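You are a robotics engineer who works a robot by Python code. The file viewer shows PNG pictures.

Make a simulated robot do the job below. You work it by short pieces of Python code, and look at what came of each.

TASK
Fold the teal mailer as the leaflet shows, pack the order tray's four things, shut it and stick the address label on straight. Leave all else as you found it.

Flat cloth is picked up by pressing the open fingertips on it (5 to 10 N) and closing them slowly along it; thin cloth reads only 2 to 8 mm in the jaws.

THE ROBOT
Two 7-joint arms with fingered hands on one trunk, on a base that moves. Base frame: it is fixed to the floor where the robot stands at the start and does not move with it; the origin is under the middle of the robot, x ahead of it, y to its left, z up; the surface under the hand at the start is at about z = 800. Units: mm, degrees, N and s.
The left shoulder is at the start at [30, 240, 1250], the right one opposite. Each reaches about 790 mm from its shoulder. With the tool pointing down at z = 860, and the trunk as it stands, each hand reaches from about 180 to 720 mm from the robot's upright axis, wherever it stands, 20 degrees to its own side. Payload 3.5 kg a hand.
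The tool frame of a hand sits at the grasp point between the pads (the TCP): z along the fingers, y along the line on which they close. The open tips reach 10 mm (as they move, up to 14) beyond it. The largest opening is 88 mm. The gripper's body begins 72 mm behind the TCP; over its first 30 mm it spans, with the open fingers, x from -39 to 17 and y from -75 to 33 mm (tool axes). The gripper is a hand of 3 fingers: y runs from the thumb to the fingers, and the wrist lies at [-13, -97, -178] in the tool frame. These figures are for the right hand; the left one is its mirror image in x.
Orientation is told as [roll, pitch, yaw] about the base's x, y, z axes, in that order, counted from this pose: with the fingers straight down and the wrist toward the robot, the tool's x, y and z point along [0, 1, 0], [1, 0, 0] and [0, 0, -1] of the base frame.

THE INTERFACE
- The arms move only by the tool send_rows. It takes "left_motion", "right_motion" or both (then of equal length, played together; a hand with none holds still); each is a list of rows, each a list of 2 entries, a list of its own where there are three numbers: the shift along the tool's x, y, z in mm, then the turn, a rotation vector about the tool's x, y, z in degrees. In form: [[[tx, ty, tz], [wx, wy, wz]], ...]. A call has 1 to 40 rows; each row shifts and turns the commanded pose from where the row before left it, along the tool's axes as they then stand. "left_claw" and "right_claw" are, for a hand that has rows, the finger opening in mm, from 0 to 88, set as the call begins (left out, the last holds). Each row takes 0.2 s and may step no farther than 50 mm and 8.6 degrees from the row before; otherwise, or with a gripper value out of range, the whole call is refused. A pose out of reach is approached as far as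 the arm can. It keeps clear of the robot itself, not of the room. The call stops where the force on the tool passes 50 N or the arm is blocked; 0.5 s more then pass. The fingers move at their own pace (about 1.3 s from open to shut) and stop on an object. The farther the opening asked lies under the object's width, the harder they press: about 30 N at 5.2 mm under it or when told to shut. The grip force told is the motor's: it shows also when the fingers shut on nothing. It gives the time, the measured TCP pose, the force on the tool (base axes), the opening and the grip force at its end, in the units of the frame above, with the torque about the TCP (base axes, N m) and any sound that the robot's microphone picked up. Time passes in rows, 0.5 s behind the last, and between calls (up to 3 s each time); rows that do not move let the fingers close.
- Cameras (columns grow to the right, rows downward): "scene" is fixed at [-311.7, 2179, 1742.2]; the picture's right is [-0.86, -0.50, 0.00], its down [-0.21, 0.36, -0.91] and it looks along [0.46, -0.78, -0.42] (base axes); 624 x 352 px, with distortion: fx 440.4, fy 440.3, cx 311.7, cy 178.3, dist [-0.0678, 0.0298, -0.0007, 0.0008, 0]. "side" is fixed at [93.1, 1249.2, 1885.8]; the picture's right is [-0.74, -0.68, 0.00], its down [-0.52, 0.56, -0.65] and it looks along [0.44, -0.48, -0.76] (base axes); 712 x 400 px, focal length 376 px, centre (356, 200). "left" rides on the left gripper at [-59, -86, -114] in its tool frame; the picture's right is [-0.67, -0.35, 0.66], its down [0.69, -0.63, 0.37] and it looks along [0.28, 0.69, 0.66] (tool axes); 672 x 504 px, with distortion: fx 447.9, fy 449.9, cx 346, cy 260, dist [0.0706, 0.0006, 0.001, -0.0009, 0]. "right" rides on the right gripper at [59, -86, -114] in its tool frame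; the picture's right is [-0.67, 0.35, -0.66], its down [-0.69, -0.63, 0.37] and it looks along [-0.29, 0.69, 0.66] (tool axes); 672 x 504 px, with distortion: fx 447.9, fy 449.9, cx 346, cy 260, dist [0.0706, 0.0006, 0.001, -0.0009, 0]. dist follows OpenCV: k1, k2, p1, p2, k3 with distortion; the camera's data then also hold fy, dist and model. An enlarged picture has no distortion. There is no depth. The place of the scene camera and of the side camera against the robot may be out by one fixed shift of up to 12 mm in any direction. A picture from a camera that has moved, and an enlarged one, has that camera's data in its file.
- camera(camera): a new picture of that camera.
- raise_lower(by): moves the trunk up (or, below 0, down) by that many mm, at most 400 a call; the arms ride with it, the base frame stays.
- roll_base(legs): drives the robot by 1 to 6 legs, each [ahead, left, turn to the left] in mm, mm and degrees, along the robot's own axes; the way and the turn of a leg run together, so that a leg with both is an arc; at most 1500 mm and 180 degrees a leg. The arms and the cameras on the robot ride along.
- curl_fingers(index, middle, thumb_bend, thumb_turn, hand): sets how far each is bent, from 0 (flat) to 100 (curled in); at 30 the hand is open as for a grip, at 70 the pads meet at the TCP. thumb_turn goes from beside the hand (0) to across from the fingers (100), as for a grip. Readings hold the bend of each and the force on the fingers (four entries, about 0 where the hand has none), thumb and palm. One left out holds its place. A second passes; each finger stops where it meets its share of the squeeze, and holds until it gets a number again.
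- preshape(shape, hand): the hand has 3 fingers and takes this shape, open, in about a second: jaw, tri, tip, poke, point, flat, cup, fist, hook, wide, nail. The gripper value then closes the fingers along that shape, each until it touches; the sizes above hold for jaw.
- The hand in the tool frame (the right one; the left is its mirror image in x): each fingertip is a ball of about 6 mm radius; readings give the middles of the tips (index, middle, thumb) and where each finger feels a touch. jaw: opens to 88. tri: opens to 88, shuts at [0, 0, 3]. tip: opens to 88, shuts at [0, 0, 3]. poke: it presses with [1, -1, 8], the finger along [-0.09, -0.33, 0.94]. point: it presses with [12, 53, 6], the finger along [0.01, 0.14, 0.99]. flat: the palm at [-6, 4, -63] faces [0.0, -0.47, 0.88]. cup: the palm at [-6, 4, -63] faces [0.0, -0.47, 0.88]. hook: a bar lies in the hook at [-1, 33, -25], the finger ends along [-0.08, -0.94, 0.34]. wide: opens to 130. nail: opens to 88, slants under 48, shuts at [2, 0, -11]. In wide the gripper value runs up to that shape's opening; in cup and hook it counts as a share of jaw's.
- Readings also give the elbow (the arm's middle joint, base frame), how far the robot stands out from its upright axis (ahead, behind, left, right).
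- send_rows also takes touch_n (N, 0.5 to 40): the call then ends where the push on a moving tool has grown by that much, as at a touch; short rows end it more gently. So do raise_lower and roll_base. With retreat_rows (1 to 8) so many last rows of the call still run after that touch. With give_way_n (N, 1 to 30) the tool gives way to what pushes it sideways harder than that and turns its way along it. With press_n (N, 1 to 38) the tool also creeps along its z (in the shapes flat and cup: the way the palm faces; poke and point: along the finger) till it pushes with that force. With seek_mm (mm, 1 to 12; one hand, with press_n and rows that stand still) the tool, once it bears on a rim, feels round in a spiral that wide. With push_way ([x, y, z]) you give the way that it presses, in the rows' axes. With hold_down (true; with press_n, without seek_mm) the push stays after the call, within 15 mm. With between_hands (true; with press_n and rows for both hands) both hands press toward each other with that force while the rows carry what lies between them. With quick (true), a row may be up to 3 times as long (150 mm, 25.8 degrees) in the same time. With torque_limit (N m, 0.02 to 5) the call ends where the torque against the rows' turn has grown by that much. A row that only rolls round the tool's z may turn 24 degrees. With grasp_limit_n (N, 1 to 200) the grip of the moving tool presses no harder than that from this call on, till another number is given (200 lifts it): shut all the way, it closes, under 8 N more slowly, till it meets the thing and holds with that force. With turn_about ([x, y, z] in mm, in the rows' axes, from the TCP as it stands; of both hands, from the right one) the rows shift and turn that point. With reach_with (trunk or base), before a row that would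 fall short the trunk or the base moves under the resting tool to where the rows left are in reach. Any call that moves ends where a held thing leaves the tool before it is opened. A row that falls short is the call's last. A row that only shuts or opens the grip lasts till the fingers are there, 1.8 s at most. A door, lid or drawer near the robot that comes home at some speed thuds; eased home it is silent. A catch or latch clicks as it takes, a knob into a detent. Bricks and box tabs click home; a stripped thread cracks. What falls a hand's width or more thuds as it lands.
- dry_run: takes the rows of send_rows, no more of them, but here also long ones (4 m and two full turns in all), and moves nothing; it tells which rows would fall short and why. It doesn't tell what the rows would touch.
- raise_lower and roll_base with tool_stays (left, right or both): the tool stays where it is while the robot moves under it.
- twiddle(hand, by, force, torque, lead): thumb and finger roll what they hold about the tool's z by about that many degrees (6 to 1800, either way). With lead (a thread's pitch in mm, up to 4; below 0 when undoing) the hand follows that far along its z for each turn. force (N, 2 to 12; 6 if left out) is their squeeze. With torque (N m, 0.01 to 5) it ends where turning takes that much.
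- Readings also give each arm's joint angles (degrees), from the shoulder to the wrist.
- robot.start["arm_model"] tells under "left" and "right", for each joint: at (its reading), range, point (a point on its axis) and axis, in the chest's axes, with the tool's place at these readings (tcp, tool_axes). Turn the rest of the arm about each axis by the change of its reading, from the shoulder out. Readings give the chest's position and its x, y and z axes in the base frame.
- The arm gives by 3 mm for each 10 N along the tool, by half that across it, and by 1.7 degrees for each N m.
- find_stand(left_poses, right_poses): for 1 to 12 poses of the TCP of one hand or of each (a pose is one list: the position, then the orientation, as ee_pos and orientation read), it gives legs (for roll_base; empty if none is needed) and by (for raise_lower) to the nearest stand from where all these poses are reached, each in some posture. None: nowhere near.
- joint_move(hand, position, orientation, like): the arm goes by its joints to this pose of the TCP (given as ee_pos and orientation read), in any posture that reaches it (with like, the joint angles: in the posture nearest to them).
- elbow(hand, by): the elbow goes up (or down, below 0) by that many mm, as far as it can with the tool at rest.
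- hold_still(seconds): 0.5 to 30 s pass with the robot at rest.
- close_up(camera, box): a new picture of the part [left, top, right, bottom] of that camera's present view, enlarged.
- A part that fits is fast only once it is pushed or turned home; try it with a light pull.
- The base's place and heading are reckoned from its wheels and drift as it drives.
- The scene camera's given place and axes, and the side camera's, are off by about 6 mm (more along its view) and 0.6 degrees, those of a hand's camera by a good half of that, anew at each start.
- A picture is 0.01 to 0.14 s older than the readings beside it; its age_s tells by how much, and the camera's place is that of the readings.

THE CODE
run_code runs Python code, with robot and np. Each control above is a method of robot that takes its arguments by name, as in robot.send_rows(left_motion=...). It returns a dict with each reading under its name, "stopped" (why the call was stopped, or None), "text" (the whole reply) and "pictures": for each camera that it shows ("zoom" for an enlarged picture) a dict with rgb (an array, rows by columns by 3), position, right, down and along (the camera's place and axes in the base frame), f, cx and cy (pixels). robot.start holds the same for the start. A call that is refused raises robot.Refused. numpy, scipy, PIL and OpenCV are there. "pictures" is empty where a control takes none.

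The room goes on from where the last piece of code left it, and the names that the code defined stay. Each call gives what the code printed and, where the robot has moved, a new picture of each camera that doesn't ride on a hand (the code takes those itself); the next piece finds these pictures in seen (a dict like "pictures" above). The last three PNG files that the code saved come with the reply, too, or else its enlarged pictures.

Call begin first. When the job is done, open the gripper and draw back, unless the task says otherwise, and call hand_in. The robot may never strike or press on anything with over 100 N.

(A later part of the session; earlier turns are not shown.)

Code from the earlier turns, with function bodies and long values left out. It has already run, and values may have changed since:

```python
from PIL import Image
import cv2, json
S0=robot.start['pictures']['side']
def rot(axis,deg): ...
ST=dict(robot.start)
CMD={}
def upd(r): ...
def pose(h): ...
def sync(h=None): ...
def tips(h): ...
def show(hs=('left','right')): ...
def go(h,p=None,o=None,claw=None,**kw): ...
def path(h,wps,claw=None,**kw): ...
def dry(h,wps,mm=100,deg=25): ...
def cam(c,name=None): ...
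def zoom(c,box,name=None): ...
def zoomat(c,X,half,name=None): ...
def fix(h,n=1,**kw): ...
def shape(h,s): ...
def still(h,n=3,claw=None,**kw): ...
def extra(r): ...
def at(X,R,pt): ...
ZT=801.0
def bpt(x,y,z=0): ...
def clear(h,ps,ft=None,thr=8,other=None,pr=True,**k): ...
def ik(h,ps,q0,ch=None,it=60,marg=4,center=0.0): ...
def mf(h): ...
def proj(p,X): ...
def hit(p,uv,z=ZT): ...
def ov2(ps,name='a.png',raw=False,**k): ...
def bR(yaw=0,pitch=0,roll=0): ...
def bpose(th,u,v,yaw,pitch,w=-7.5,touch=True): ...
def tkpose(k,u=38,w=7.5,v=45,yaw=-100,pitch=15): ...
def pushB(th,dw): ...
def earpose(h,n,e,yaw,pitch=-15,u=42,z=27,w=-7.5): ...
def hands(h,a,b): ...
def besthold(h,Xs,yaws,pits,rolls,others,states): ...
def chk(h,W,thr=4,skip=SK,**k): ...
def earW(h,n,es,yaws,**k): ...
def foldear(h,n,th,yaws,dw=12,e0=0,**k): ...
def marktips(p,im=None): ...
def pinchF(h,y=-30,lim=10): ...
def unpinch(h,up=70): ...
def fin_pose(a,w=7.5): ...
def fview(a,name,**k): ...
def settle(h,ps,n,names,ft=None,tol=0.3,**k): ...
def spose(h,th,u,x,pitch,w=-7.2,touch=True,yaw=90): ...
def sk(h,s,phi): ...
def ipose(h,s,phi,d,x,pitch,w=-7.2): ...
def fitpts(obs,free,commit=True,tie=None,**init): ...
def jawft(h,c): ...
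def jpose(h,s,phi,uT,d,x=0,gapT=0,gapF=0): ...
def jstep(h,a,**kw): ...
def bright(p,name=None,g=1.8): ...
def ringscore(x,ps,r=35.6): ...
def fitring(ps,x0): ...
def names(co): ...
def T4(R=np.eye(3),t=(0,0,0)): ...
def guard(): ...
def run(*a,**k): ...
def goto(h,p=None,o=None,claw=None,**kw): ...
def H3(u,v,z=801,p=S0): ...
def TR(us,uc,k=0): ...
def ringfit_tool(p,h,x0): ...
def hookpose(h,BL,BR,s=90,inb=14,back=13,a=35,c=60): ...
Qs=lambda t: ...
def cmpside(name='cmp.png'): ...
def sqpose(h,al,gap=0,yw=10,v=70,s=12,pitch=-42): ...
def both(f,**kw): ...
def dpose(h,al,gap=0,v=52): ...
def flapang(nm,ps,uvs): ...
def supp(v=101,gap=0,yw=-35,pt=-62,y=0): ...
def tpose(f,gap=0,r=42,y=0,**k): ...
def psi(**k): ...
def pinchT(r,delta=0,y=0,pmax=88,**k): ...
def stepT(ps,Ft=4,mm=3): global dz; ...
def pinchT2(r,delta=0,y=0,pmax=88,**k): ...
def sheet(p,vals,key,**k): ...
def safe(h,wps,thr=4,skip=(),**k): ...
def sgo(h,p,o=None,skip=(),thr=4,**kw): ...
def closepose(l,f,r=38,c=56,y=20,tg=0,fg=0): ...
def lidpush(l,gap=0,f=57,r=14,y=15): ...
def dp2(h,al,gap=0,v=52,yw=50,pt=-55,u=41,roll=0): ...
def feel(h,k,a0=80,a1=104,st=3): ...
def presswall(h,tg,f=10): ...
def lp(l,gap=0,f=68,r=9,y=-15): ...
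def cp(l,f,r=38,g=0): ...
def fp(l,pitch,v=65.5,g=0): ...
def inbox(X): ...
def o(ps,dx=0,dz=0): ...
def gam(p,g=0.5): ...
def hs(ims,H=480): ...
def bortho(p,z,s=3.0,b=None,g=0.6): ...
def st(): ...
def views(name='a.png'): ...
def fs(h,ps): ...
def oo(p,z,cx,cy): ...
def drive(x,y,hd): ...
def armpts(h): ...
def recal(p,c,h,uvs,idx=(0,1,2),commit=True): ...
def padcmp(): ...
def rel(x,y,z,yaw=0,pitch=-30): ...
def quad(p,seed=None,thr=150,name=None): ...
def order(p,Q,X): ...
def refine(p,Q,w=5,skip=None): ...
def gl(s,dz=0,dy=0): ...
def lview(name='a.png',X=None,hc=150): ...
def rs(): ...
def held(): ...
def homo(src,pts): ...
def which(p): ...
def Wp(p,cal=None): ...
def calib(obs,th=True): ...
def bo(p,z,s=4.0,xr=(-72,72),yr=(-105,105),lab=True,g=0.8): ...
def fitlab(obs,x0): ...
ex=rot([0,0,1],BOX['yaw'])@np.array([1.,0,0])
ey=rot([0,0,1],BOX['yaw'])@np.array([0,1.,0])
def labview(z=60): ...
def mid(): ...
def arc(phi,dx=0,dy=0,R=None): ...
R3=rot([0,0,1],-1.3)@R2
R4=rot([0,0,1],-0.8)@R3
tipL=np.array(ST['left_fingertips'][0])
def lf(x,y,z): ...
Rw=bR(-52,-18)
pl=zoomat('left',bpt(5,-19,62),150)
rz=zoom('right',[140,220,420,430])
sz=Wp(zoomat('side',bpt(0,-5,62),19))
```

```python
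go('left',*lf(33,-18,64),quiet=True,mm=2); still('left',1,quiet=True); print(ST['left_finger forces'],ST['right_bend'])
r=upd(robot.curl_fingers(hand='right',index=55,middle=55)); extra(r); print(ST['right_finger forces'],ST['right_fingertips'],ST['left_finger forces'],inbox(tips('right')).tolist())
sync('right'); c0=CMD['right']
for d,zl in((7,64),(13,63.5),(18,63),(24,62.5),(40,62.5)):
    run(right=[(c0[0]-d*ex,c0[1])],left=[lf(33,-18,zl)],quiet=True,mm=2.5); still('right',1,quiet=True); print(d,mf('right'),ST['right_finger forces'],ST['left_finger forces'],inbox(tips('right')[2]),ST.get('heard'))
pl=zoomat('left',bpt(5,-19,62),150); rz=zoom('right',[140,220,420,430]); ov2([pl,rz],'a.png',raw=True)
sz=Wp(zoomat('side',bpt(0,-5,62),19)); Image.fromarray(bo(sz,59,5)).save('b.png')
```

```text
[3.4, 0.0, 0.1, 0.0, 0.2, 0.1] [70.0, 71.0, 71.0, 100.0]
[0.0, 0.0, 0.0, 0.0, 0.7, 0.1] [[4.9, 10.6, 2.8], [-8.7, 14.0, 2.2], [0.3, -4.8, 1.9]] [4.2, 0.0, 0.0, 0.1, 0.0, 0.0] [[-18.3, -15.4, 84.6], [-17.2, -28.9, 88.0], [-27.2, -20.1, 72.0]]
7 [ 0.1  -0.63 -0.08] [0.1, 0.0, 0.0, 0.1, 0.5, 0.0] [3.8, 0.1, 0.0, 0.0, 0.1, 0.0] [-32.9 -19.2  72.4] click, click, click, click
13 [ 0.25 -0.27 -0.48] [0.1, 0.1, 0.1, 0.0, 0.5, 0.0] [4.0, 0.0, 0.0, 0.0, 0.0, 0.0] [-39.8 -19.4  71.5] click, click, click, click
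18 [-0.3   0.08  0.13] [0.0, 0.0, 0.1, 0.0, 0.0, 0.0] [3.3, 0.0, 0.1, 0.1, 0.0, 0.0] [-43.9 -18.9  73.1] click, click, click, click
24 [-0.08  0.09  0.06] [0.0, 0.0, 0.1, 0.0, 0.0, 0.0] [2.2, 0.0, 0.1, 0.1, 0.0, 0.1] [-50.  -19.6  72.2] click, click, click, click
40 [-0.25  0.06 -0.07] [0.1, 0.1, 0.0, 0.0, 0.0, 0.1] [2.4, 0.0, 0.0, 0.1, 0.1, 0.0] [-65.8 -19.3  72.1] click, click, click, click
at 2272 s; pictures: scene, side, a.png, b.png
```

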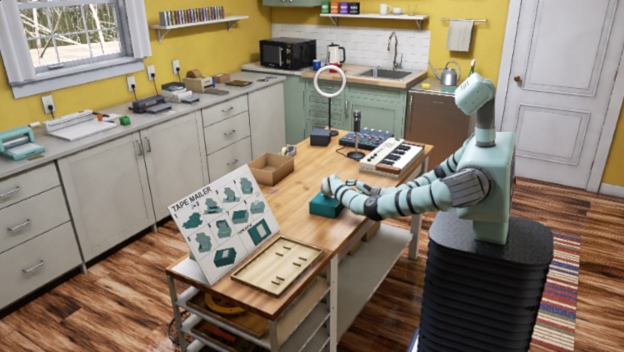

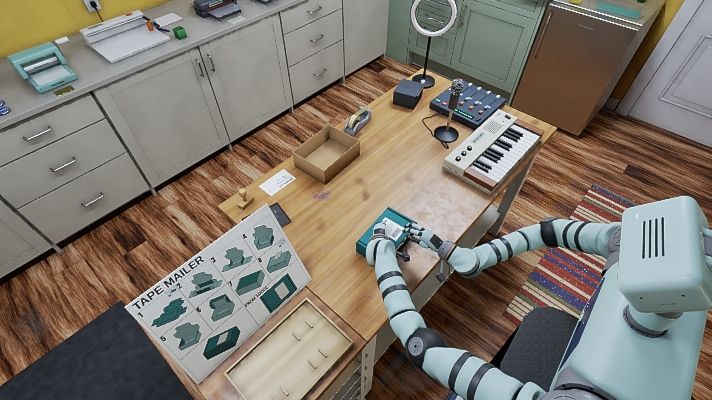

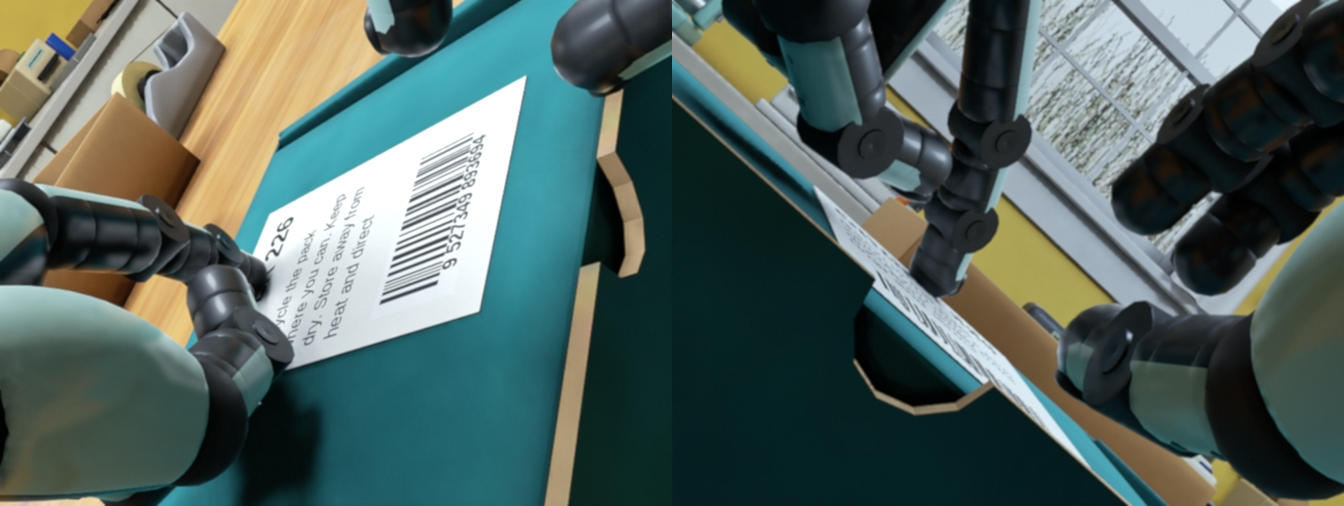

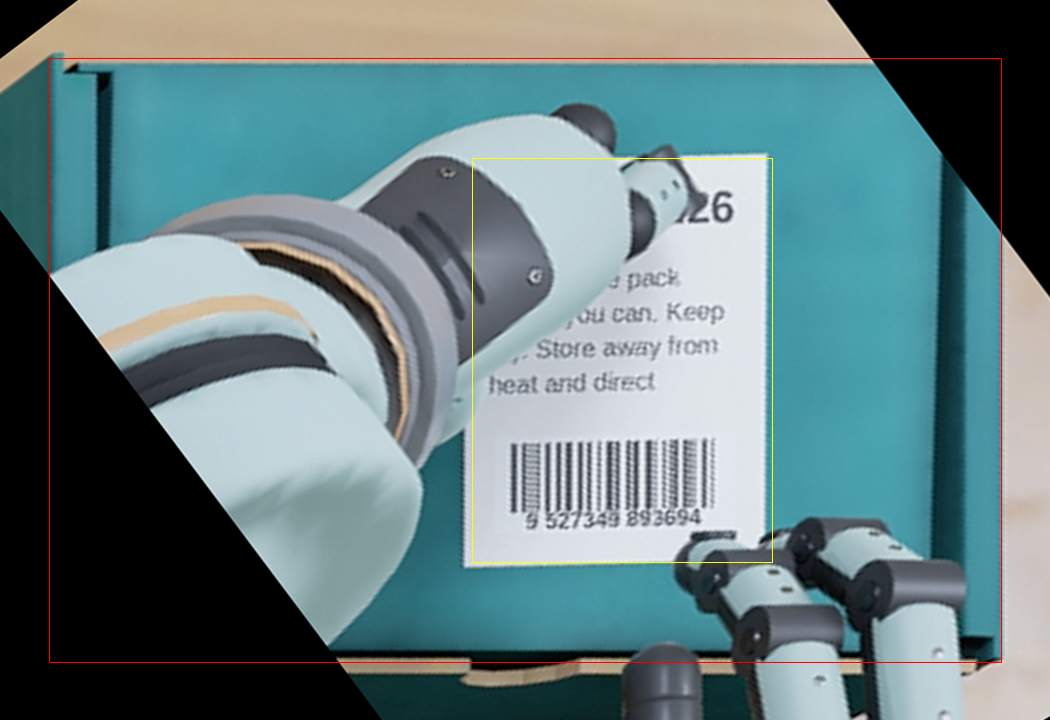

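```python
ST.pop('heard',None)
sync('right'); go('right',CMD['right'][0]-25*ex+[0,0,15],quiet=True); go('right',CMD['right'][0]-20*ex-70*ey+[0,0,60],quiet=True,mm=15); show('right')
def dab(x,y,f=8,first=False):
    if not first:
        go('left',*lf(x,y,74),quiet=True,mm=10); fix('left'); go('left',*lf(x,y,66),quiet=True,mm=4)
    z=62.5-(33-x)*0.025-2
    for i in range(4):
        go('left',*lf(x,y,z),quiet=True,mm=2); still('left',2,quiet=True); F=ST['left_finger forces'][0]
        if F>f-1: break
        z-=min((f-F)*0.5,3)
    still('left',3,quiet=True)
    print((x,y),ST['left_finger forces'],mf('left'),inbox(tips('left')[0]),ST.pop('heard',''))
    go('left',*lf(x,y,74),quiet=True,mm=5)
dab(33,-18,first=True); dab(0,-18); dab(-31,-18)
go('left',*lf(20,120,110),quiet=True,mm=20)
sz=Wp(zoomat('side',bpt(0,-5,62),22)); Image.fromarray(bo(sz,59,5)).save('b.png')
```

```text
R p [400.2 522.5 952.2] o [ -1.6 -58.4   3.6] F [0.0, -0.9, 0.1] gap 12.1 gf 0.1 ff [0.0, 0.0, 0.0, 0.0, 0.0, 0.0] cmd-err [-0.2  0.8 -0.9]
(33, -18) [7.9, 0.1, 0.1, 0.0, 0.0, 0.0] [-0.05  0.91  7.69] [ 31.2 -19.4  61.7] 
(0, -18) [8.2, 0.1, 0.0, 0.1, 0.1, 0.0] [-0.2  -0.39  7.88] [ -1.1 -18.1  60.8] 
(-31, -18) [9.1, 0.0, 0.1, 0.0, 0.1, 0.0] [0.75 0.89 8.56] [-31.  -18.1  58.7]
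at 2304 s; pictures: scene, side, b.png
```

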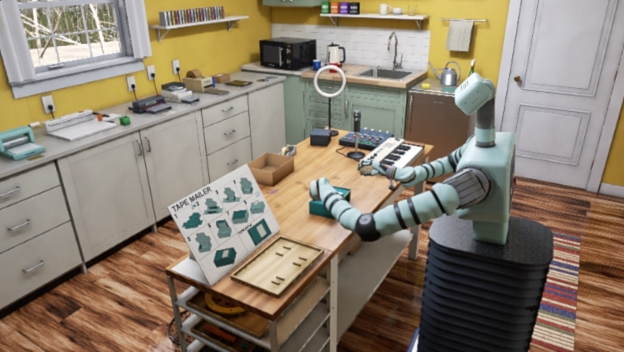

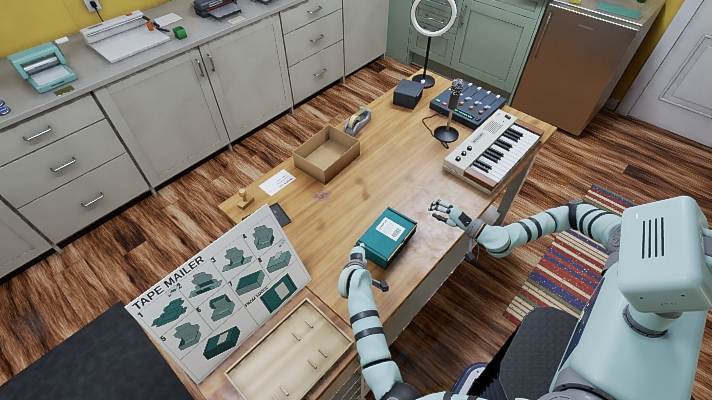

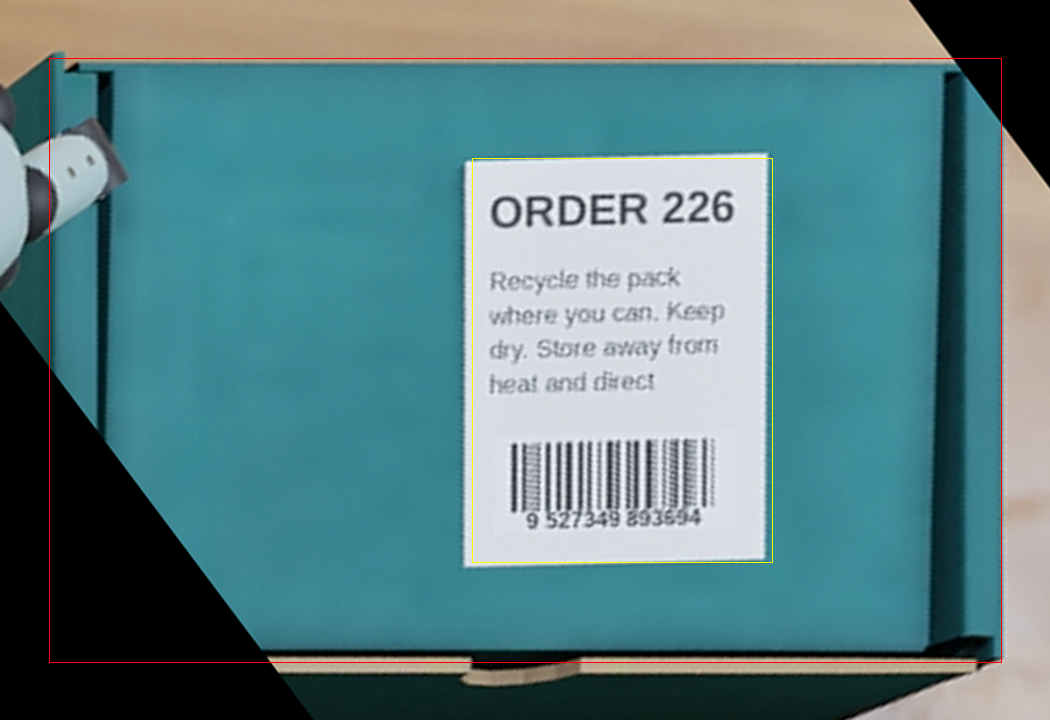

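```python
go('left',*lf(20,40,85),quiet=True,mm=20)
for x,y in((32,3),(0,3),(-31,3),(-31,-39),(0,-39),(32,-39)): dab(x,y)
go('left',*lf(20,40,90),quiet=True,mm=20); go('left',*lf(20,130,110),quiet=True,mm=20)
sz=Wp(zoomat('side',bpt(0,-5,62),22)); Image.fromarray(bo(sz,59,5)).save('b.png')
def labpose(sz):
    U=proj(sz,np.array([bpt(40.5,11.5,59.5),bpt(41.5,-48.5,59.5),bpt(-40,-47.5,57),bpt(-41,12.5,57)])); Q=refine(sz,U,w=8); Q=refine(sz,Q,w=3)
    X=np.array([inbox(hit(sz,q,ZT+z).ravel()) for q,z in zip(Q,(59.5,59.5,57,57))])[:,:2]
    print(X.tolist(),'centre',X.mean(0).round(1),'yaw by short edges',np.degrees(np.arctan2((X[1]+X[2]-X[0]-X[3])[0],(X[0]+X[3]-X[1]-X[2])[1])).round(2)); return Q
Qa=labpose(sz)
```

```text
(32, 3) [7.4, 0.0, 0.0, 0.0, 0.0, 0.0] [ 1.36 -0.25  7.25] [29.9  1.3 63.9] 
(0, 3) [8.0, 0.0, 0.0, 0.0, 0.2, 0.0] [0.77 0.61 8.25] [-0.3  1.4 61.4] 
(-31, 3) [8.0, 0.0, 0.1, 0.0, 0.0, 0.0] [-0.58  0.8   8.02] [-32.1   2.4  59. ] 
(-31, -39) [8.6, 0.0, 0.0, 0.0, 0.0, 0.0] [ 0.6  -1.19  7.73] [-33.  -39.1  59.4] 
(0, -39) [8.6, 0.0, 0.0, 0.1, 0.0, 0.1] [ 0.59 -0.46  8.76] [ -0.2 -41.   60.6] 
(32, -39) [7.8, 0.1, 0.1, 0.1, 0.0, 0.0] [1.64 0.25 8.05] [ 30.7 -41.4  62.8] 
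[[39.6, 12.3], [41.2, -48.1], [-39.2, -49.3], [-40.7, 11.0]] centre [  0.2 -18.5] yaw by short edges 1.47
at 2366 s; pictures: scene, side, b.png
```

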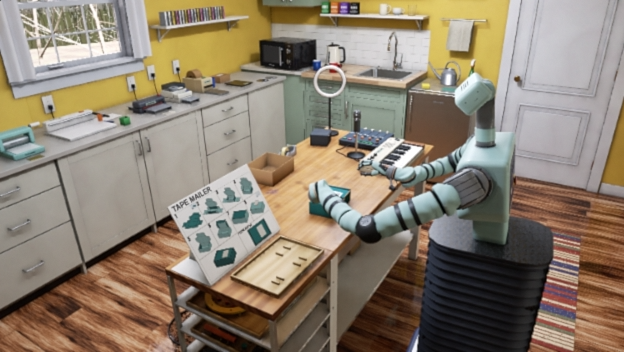

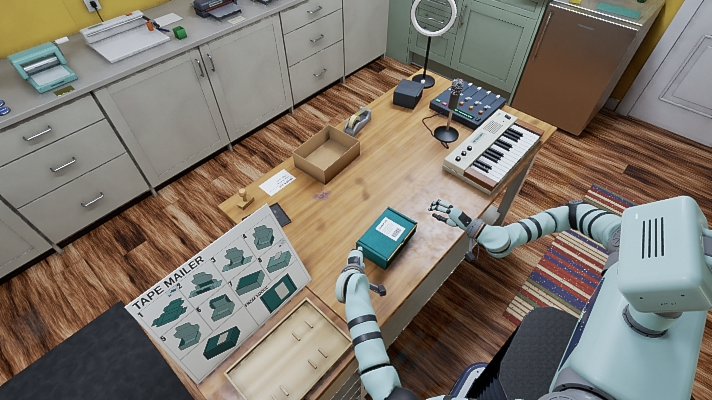

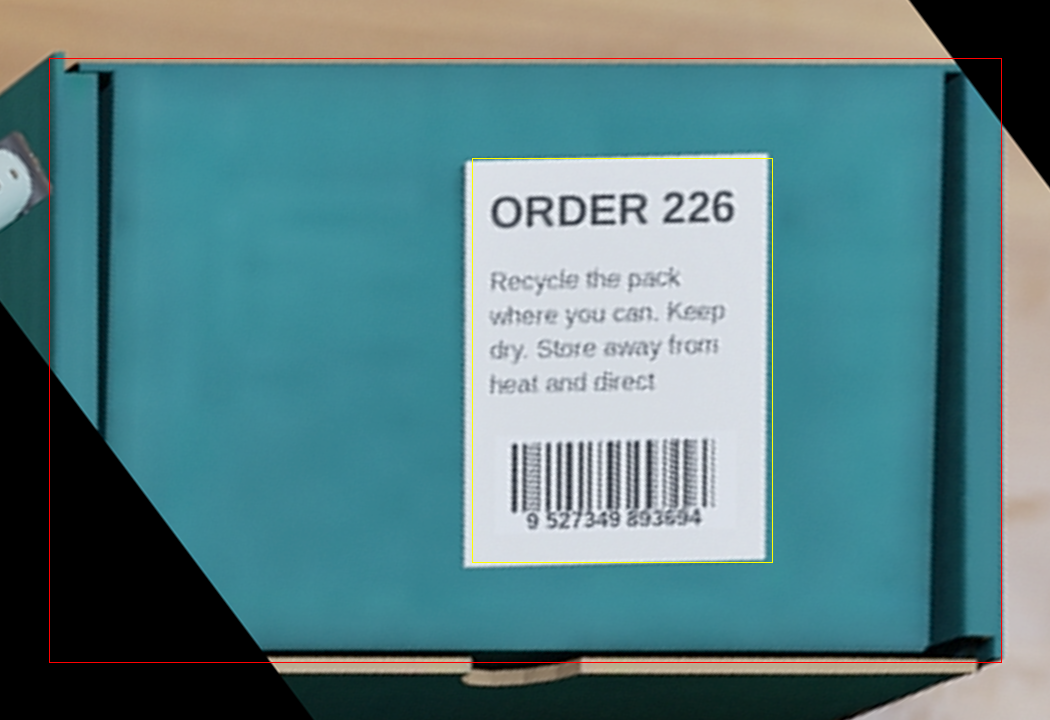

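```python
shape('right','point'); sync('right')
Rh=bR(45,-15); tipR=np.array(ST['right_fingertips'][0])
tg=at(bpt(5,-72,64),Rh,tipR)
dry('right',[(tg[0]+[0,0,60],Rh),tg])
sgo('right',tg[0]+[0,0,60],Rh); goto('right',tg[0]+[0,0,10],Rh); tipR=np.array(ST['right_fingertips'][0]); print(inbox(tips('right')).tolist())
print(clear('left',lf(-28,-18,62),other=pose('right'),thr=-10,pr=False))
presswall('right',tg,10)
sync('left'); go('left',*lf(0,40,90),quiet=True,mm=20); go('left',*lf(-28,-24,74),quiet=True,mm=10); fix('left'); go('left',*lf(-28,-24,65),quiet=True,mm=4)
for z in(62,60.5,59,58):
    go('left',*lf(-28,-24,z),quiet=True,mm=2); still('left',1,quiet=True)
    if ST['left_finger forces'][0]>2.3: break
print(z,ST['left_finger forces'],inbox(tips('left')[0]))
for y in(-21,-18,-15):
    go('left',*lf(-28,y,z),quiet=True,mm=1.5); still('left',2,quiet=True); print(y,mf('left'),ST['left_finger forces'][0],inbox(tips('left')[0]),mf('right'))
go('left',*lf(-28,-15,76),quiet=True,mm=5); go('left',*lf(0,40,90),quiet=True,mm=20); go('left',*lf(20,130,110),quiet=True,mm=20)
sync('right'); go('right',CMD['right'][0]+[0,0,30],quiet=True); go('right',CMD['right'][0]+[-20,-70,40],quiet=True)
sz=Wp(zoomat('side',bpt(0,-5,62),22)); Image.fromarray(bo(sz,59,5)).save('b.png'); Qb=labpose(sz)
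```

```text
dry: every row is in reach
right fingertips at the last pose, as now bent (base frame): [[515.0, 546.0, 865.0], [483.0, 481.0, 892.0], [491.0, 526.0, 879.0]]
R p [488.7 500.3 908.4] o [  0.1 -14.9  48.3] F [0.3, -0.7, -0.6] gap 80.6 gf 0.1 ff [0.0, 0.0, 0.0, 0.0, 0.0, 0.0] cmd-err [ 0.6  0.1 -0.9]
R p [488.3 498.8 856.3] o [  0.2 -15.3  48.5] F [-0.4, -0.1, -0.1] gap 80.6 gf 0.1 ff [0.1, 0.0, 0.0, 0.1, 0.1, 0.1] cmd-err [ 0.2 -1.4 -3. ]
[[3.3, -74.5, 68.7], [-30.5, -136.9, 100.0], [-22.2, -92.7, 84.5]]
[]
hold right [-1.85 -0.97  8.69] [9.2, 0.1, 0.0, 0.0, 0.1, 0.1] tip in box [  4.4 -72.8  61. ]
60.5 [3.3, 0.0, 0.1, 0.0, 0.1, 0.0] [-30.1 -25.6  60. ]
-21 [-0.26 -1.15  2.91] 3.1 [-31.6 -23.9  60.9] [-0.43  1.04  9.54]
-18 [-0.73 -1.56  3.55] 3.7 [-30.1 -20.5  60.7] [0.12 1.2  8.92]
-15 [-0.35 -1.14  3.23] 3.5 [-29.9 -16.4  60.5] [0.01 0.39 9.77]
[[39.7, 12.3], [41.4, -48.2], [-39.1, -49.3], [-40.7, 10.9]] centre [  0.3 -18.6] yaw by short edges 1.57
at 2397 s; pictures: scene, side, b.png
```

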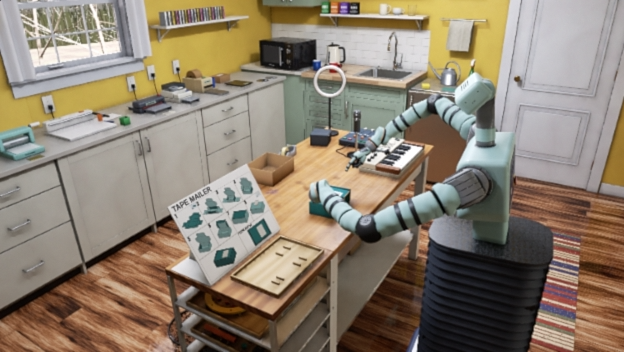

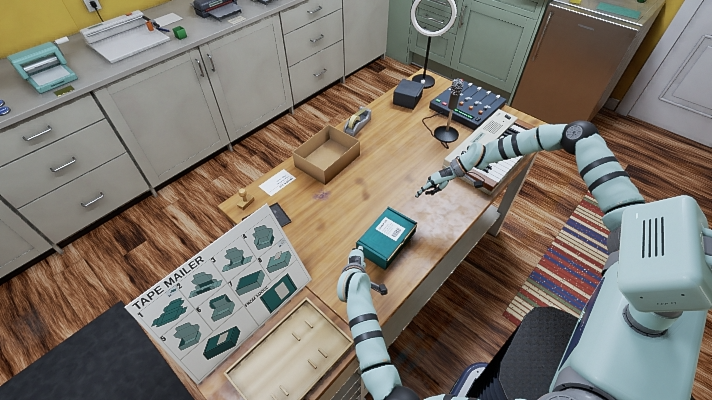

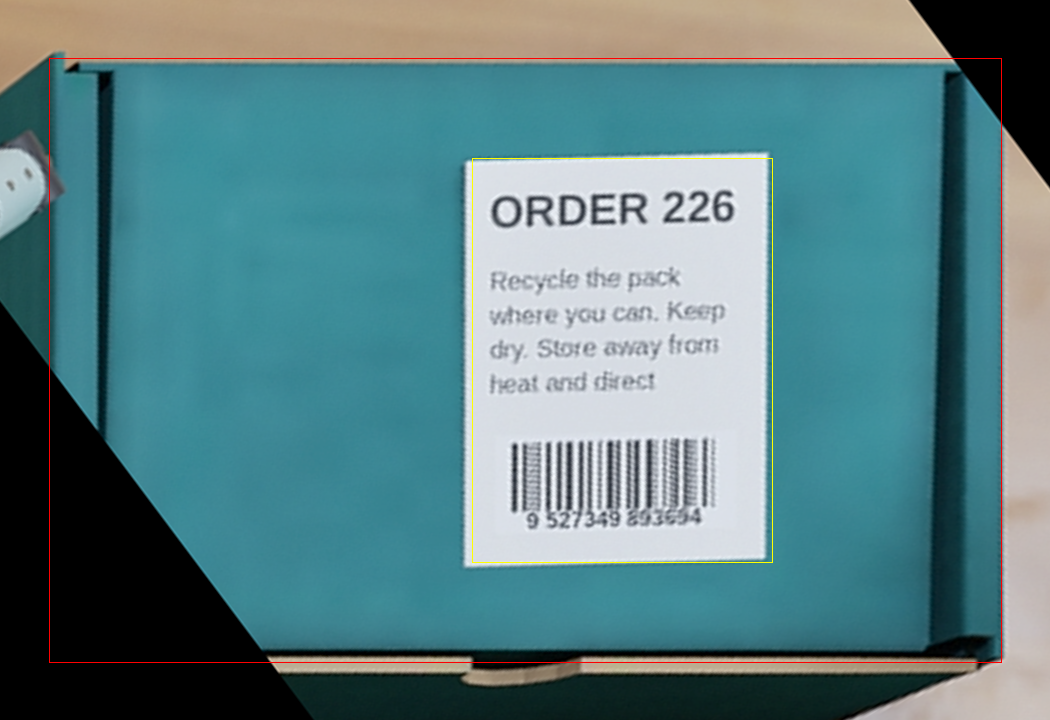

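```python
sync(); go('left',CMD['left'][0]+[-20,30,70],quiet=True,mm=20); go('right',CMD['right'][0]+[0,0,70],quiet=True,mm=20)
goto('left',*rel(540,230,1100)); goto('right',*rel(550,-240,1100))
shape('left','jaw'); shape('right','jaw'); sync()
still('left',6,claw=88,grasp_limit_n=200,quiet=True); still('right',6,claw=88,grasp_limit_n=200,quiet=True)
r=drive(-280,696,ST['robot x, y, heading'][2])
r=upd(robot.hold_still(seconds=20)); show('left'); show('right'); print(ST.get('heard'))
fa=zoomat('side',bpt(0,0,35),34); fb=zoomat('scene',bpt(0,0,35),22); ov2([fa,fb],'a.png',raw=True)
sd=cam('side'); A_=np.asarray(S0['rgb']).astype(np.uint8)[0:400,100:580]; B_=np.asarray(sd['rgb']).astype(np.uint8)[0:400,100:580]
d=np.abs(A_.astype(float)-B_).sum(-1); D_=np.repeat(np.clip(d*1.5,0,255).astype(np.uint8)[...,None],3,-1)
Image.fromarray(np.hstack([A_,B_,D_])).save('b.png')
mz=zoom('side',[385,60,555,195],'c.png')
```

```text
L p [ 385.4  937.6 1101.5] o [  0.2 -29.9   1. ] F [0.3, 1.3, 0.2] gap 81.0 gf 0.1 ff [0.1, 0.1, 0.0, 0.0, 0.0, 0.1] cmd-err [-0.7  0.8  1.5]
R p [ 404.1  466.6 1100.6] o [ -0.1 -29.9   1. ] F [-0.4, 0.1, 0.3] gap 80.7 gf 0.1 ff [0.0, 0.0, 0.1, 0.0, 0.1, 0.0] cmd-err [-1.  -0.5  0.6]
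None [-281.5, 695.0, 1.2]
L p [ 253.9  937.2 1101.4] o [  0.1 -29.8   1.1] F [-0.8, -0.8, 0.6] gap 81.3 gf 0.1 ff [0.0, 0.1, 0.1, 0.1, 0.0, 0.0] cmd-err [ 1.6 -0.4 -0.6]
R p [ 272.4  466.2 1099.6] o [ -0.2 -29.9   1.5] F [0.0, 0.0, 0.7] gap 81.9 gf 0.0 ff [0.0, 0.0, 0.2, 0.0, 0.0, 0.0] cmd-err [ 1.7 -0.8 -1.1]
None
at 2433 s; pictures: scene, side, a.png, b.png, c.png
```

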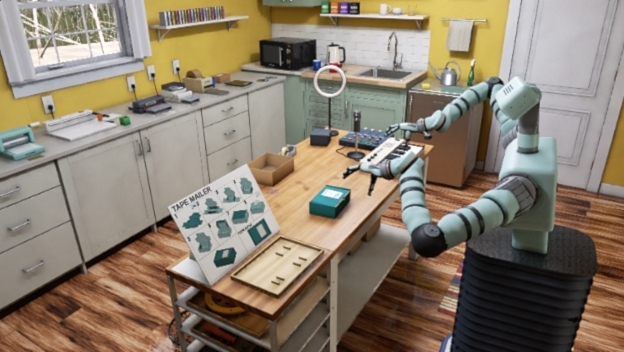

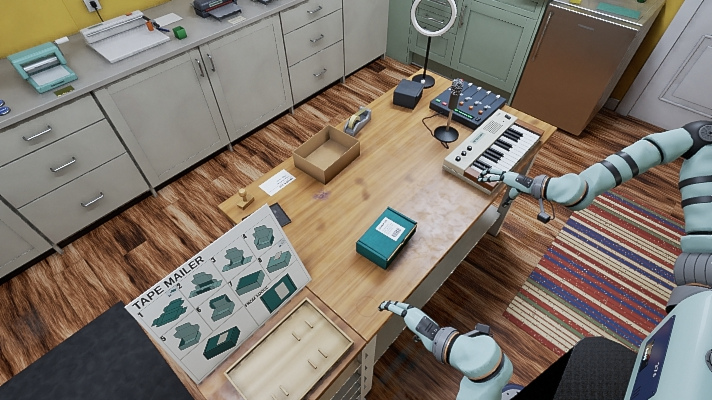

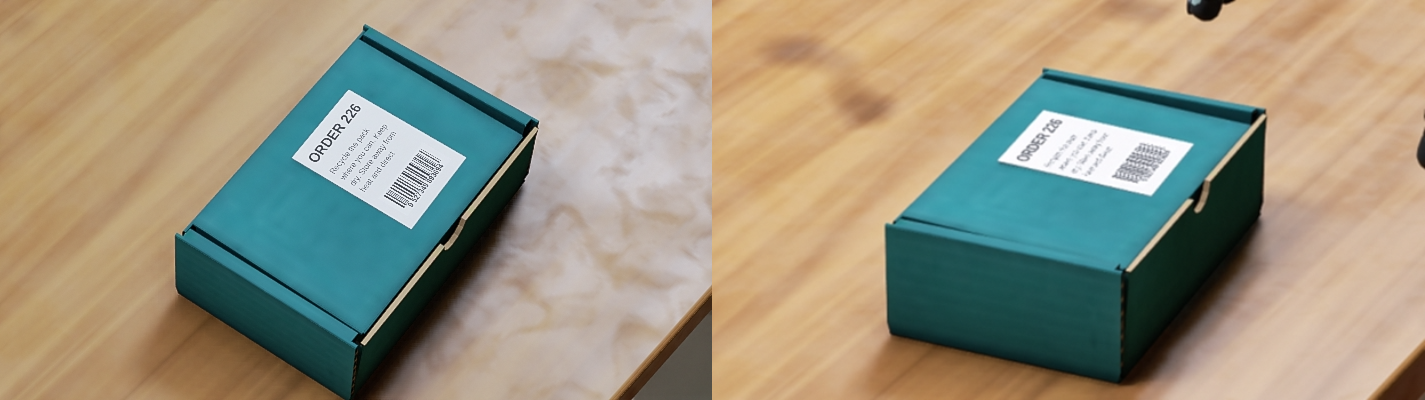

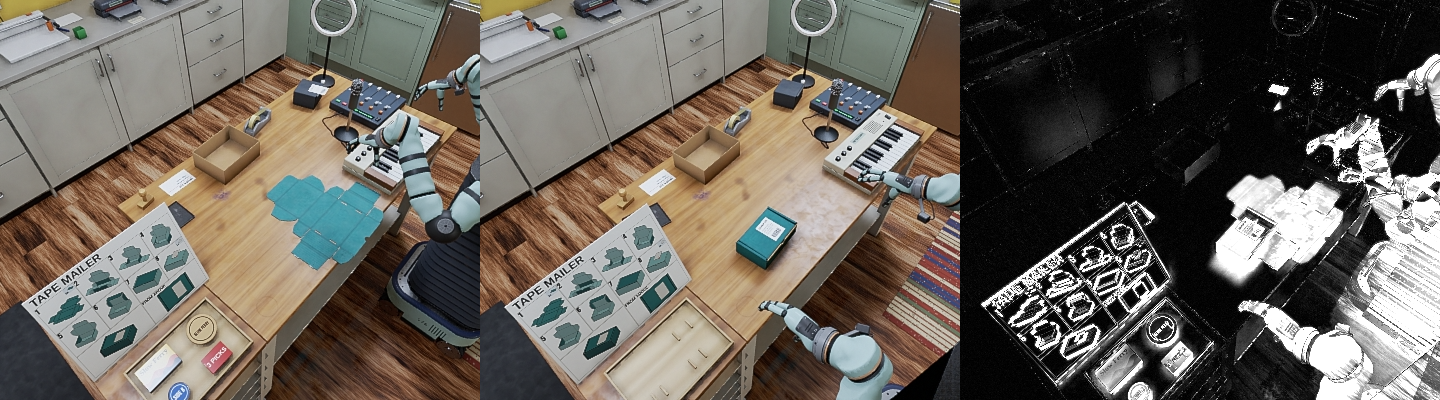

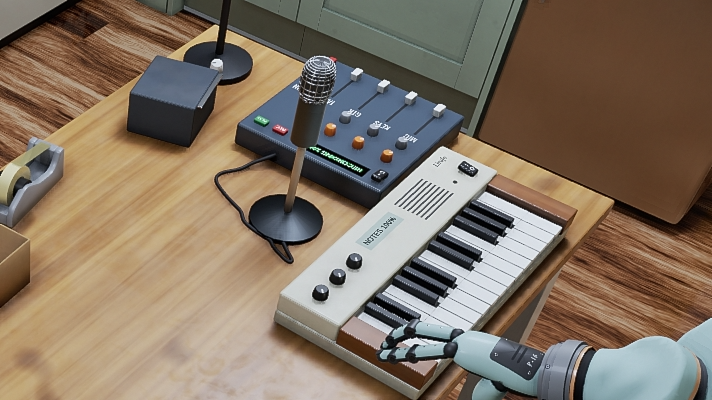

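```python
A_=np.asarray(S0['rgb']).astype(np.uint8)[70:150,385:510]; B_=np.asarray(sd['rgb']).astype(np.uint8)[70:150,385:510]
Image.fromarray(cv2.resize(np.hstack([A_,B_]),None,fx=5.5,fy=5.5,interpolation=cv2.INTER_CUBIC)).save('a.png')
print(ST['left_shape'],ST['left_bend'],ST['right_shape'],ST['right_bend'])
```

```text
jaw [31.0, 30.0, 34.0, 97.0] jaw [31.0, 30.0, 34.0, 97.0]
at 2433 s; pictures: a.png
```

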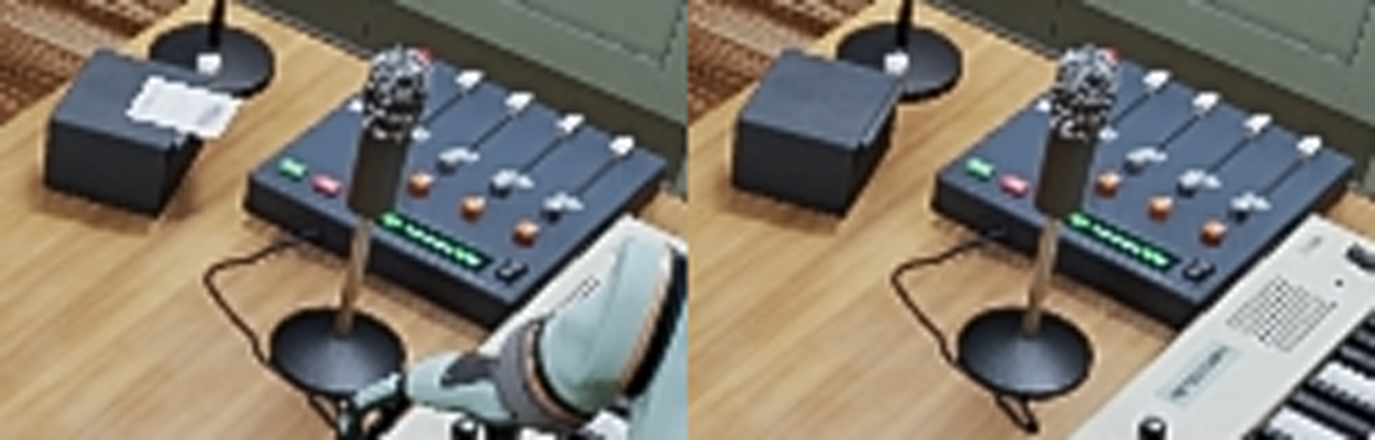

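Request:
hand_in()

```text
Handed in.
```

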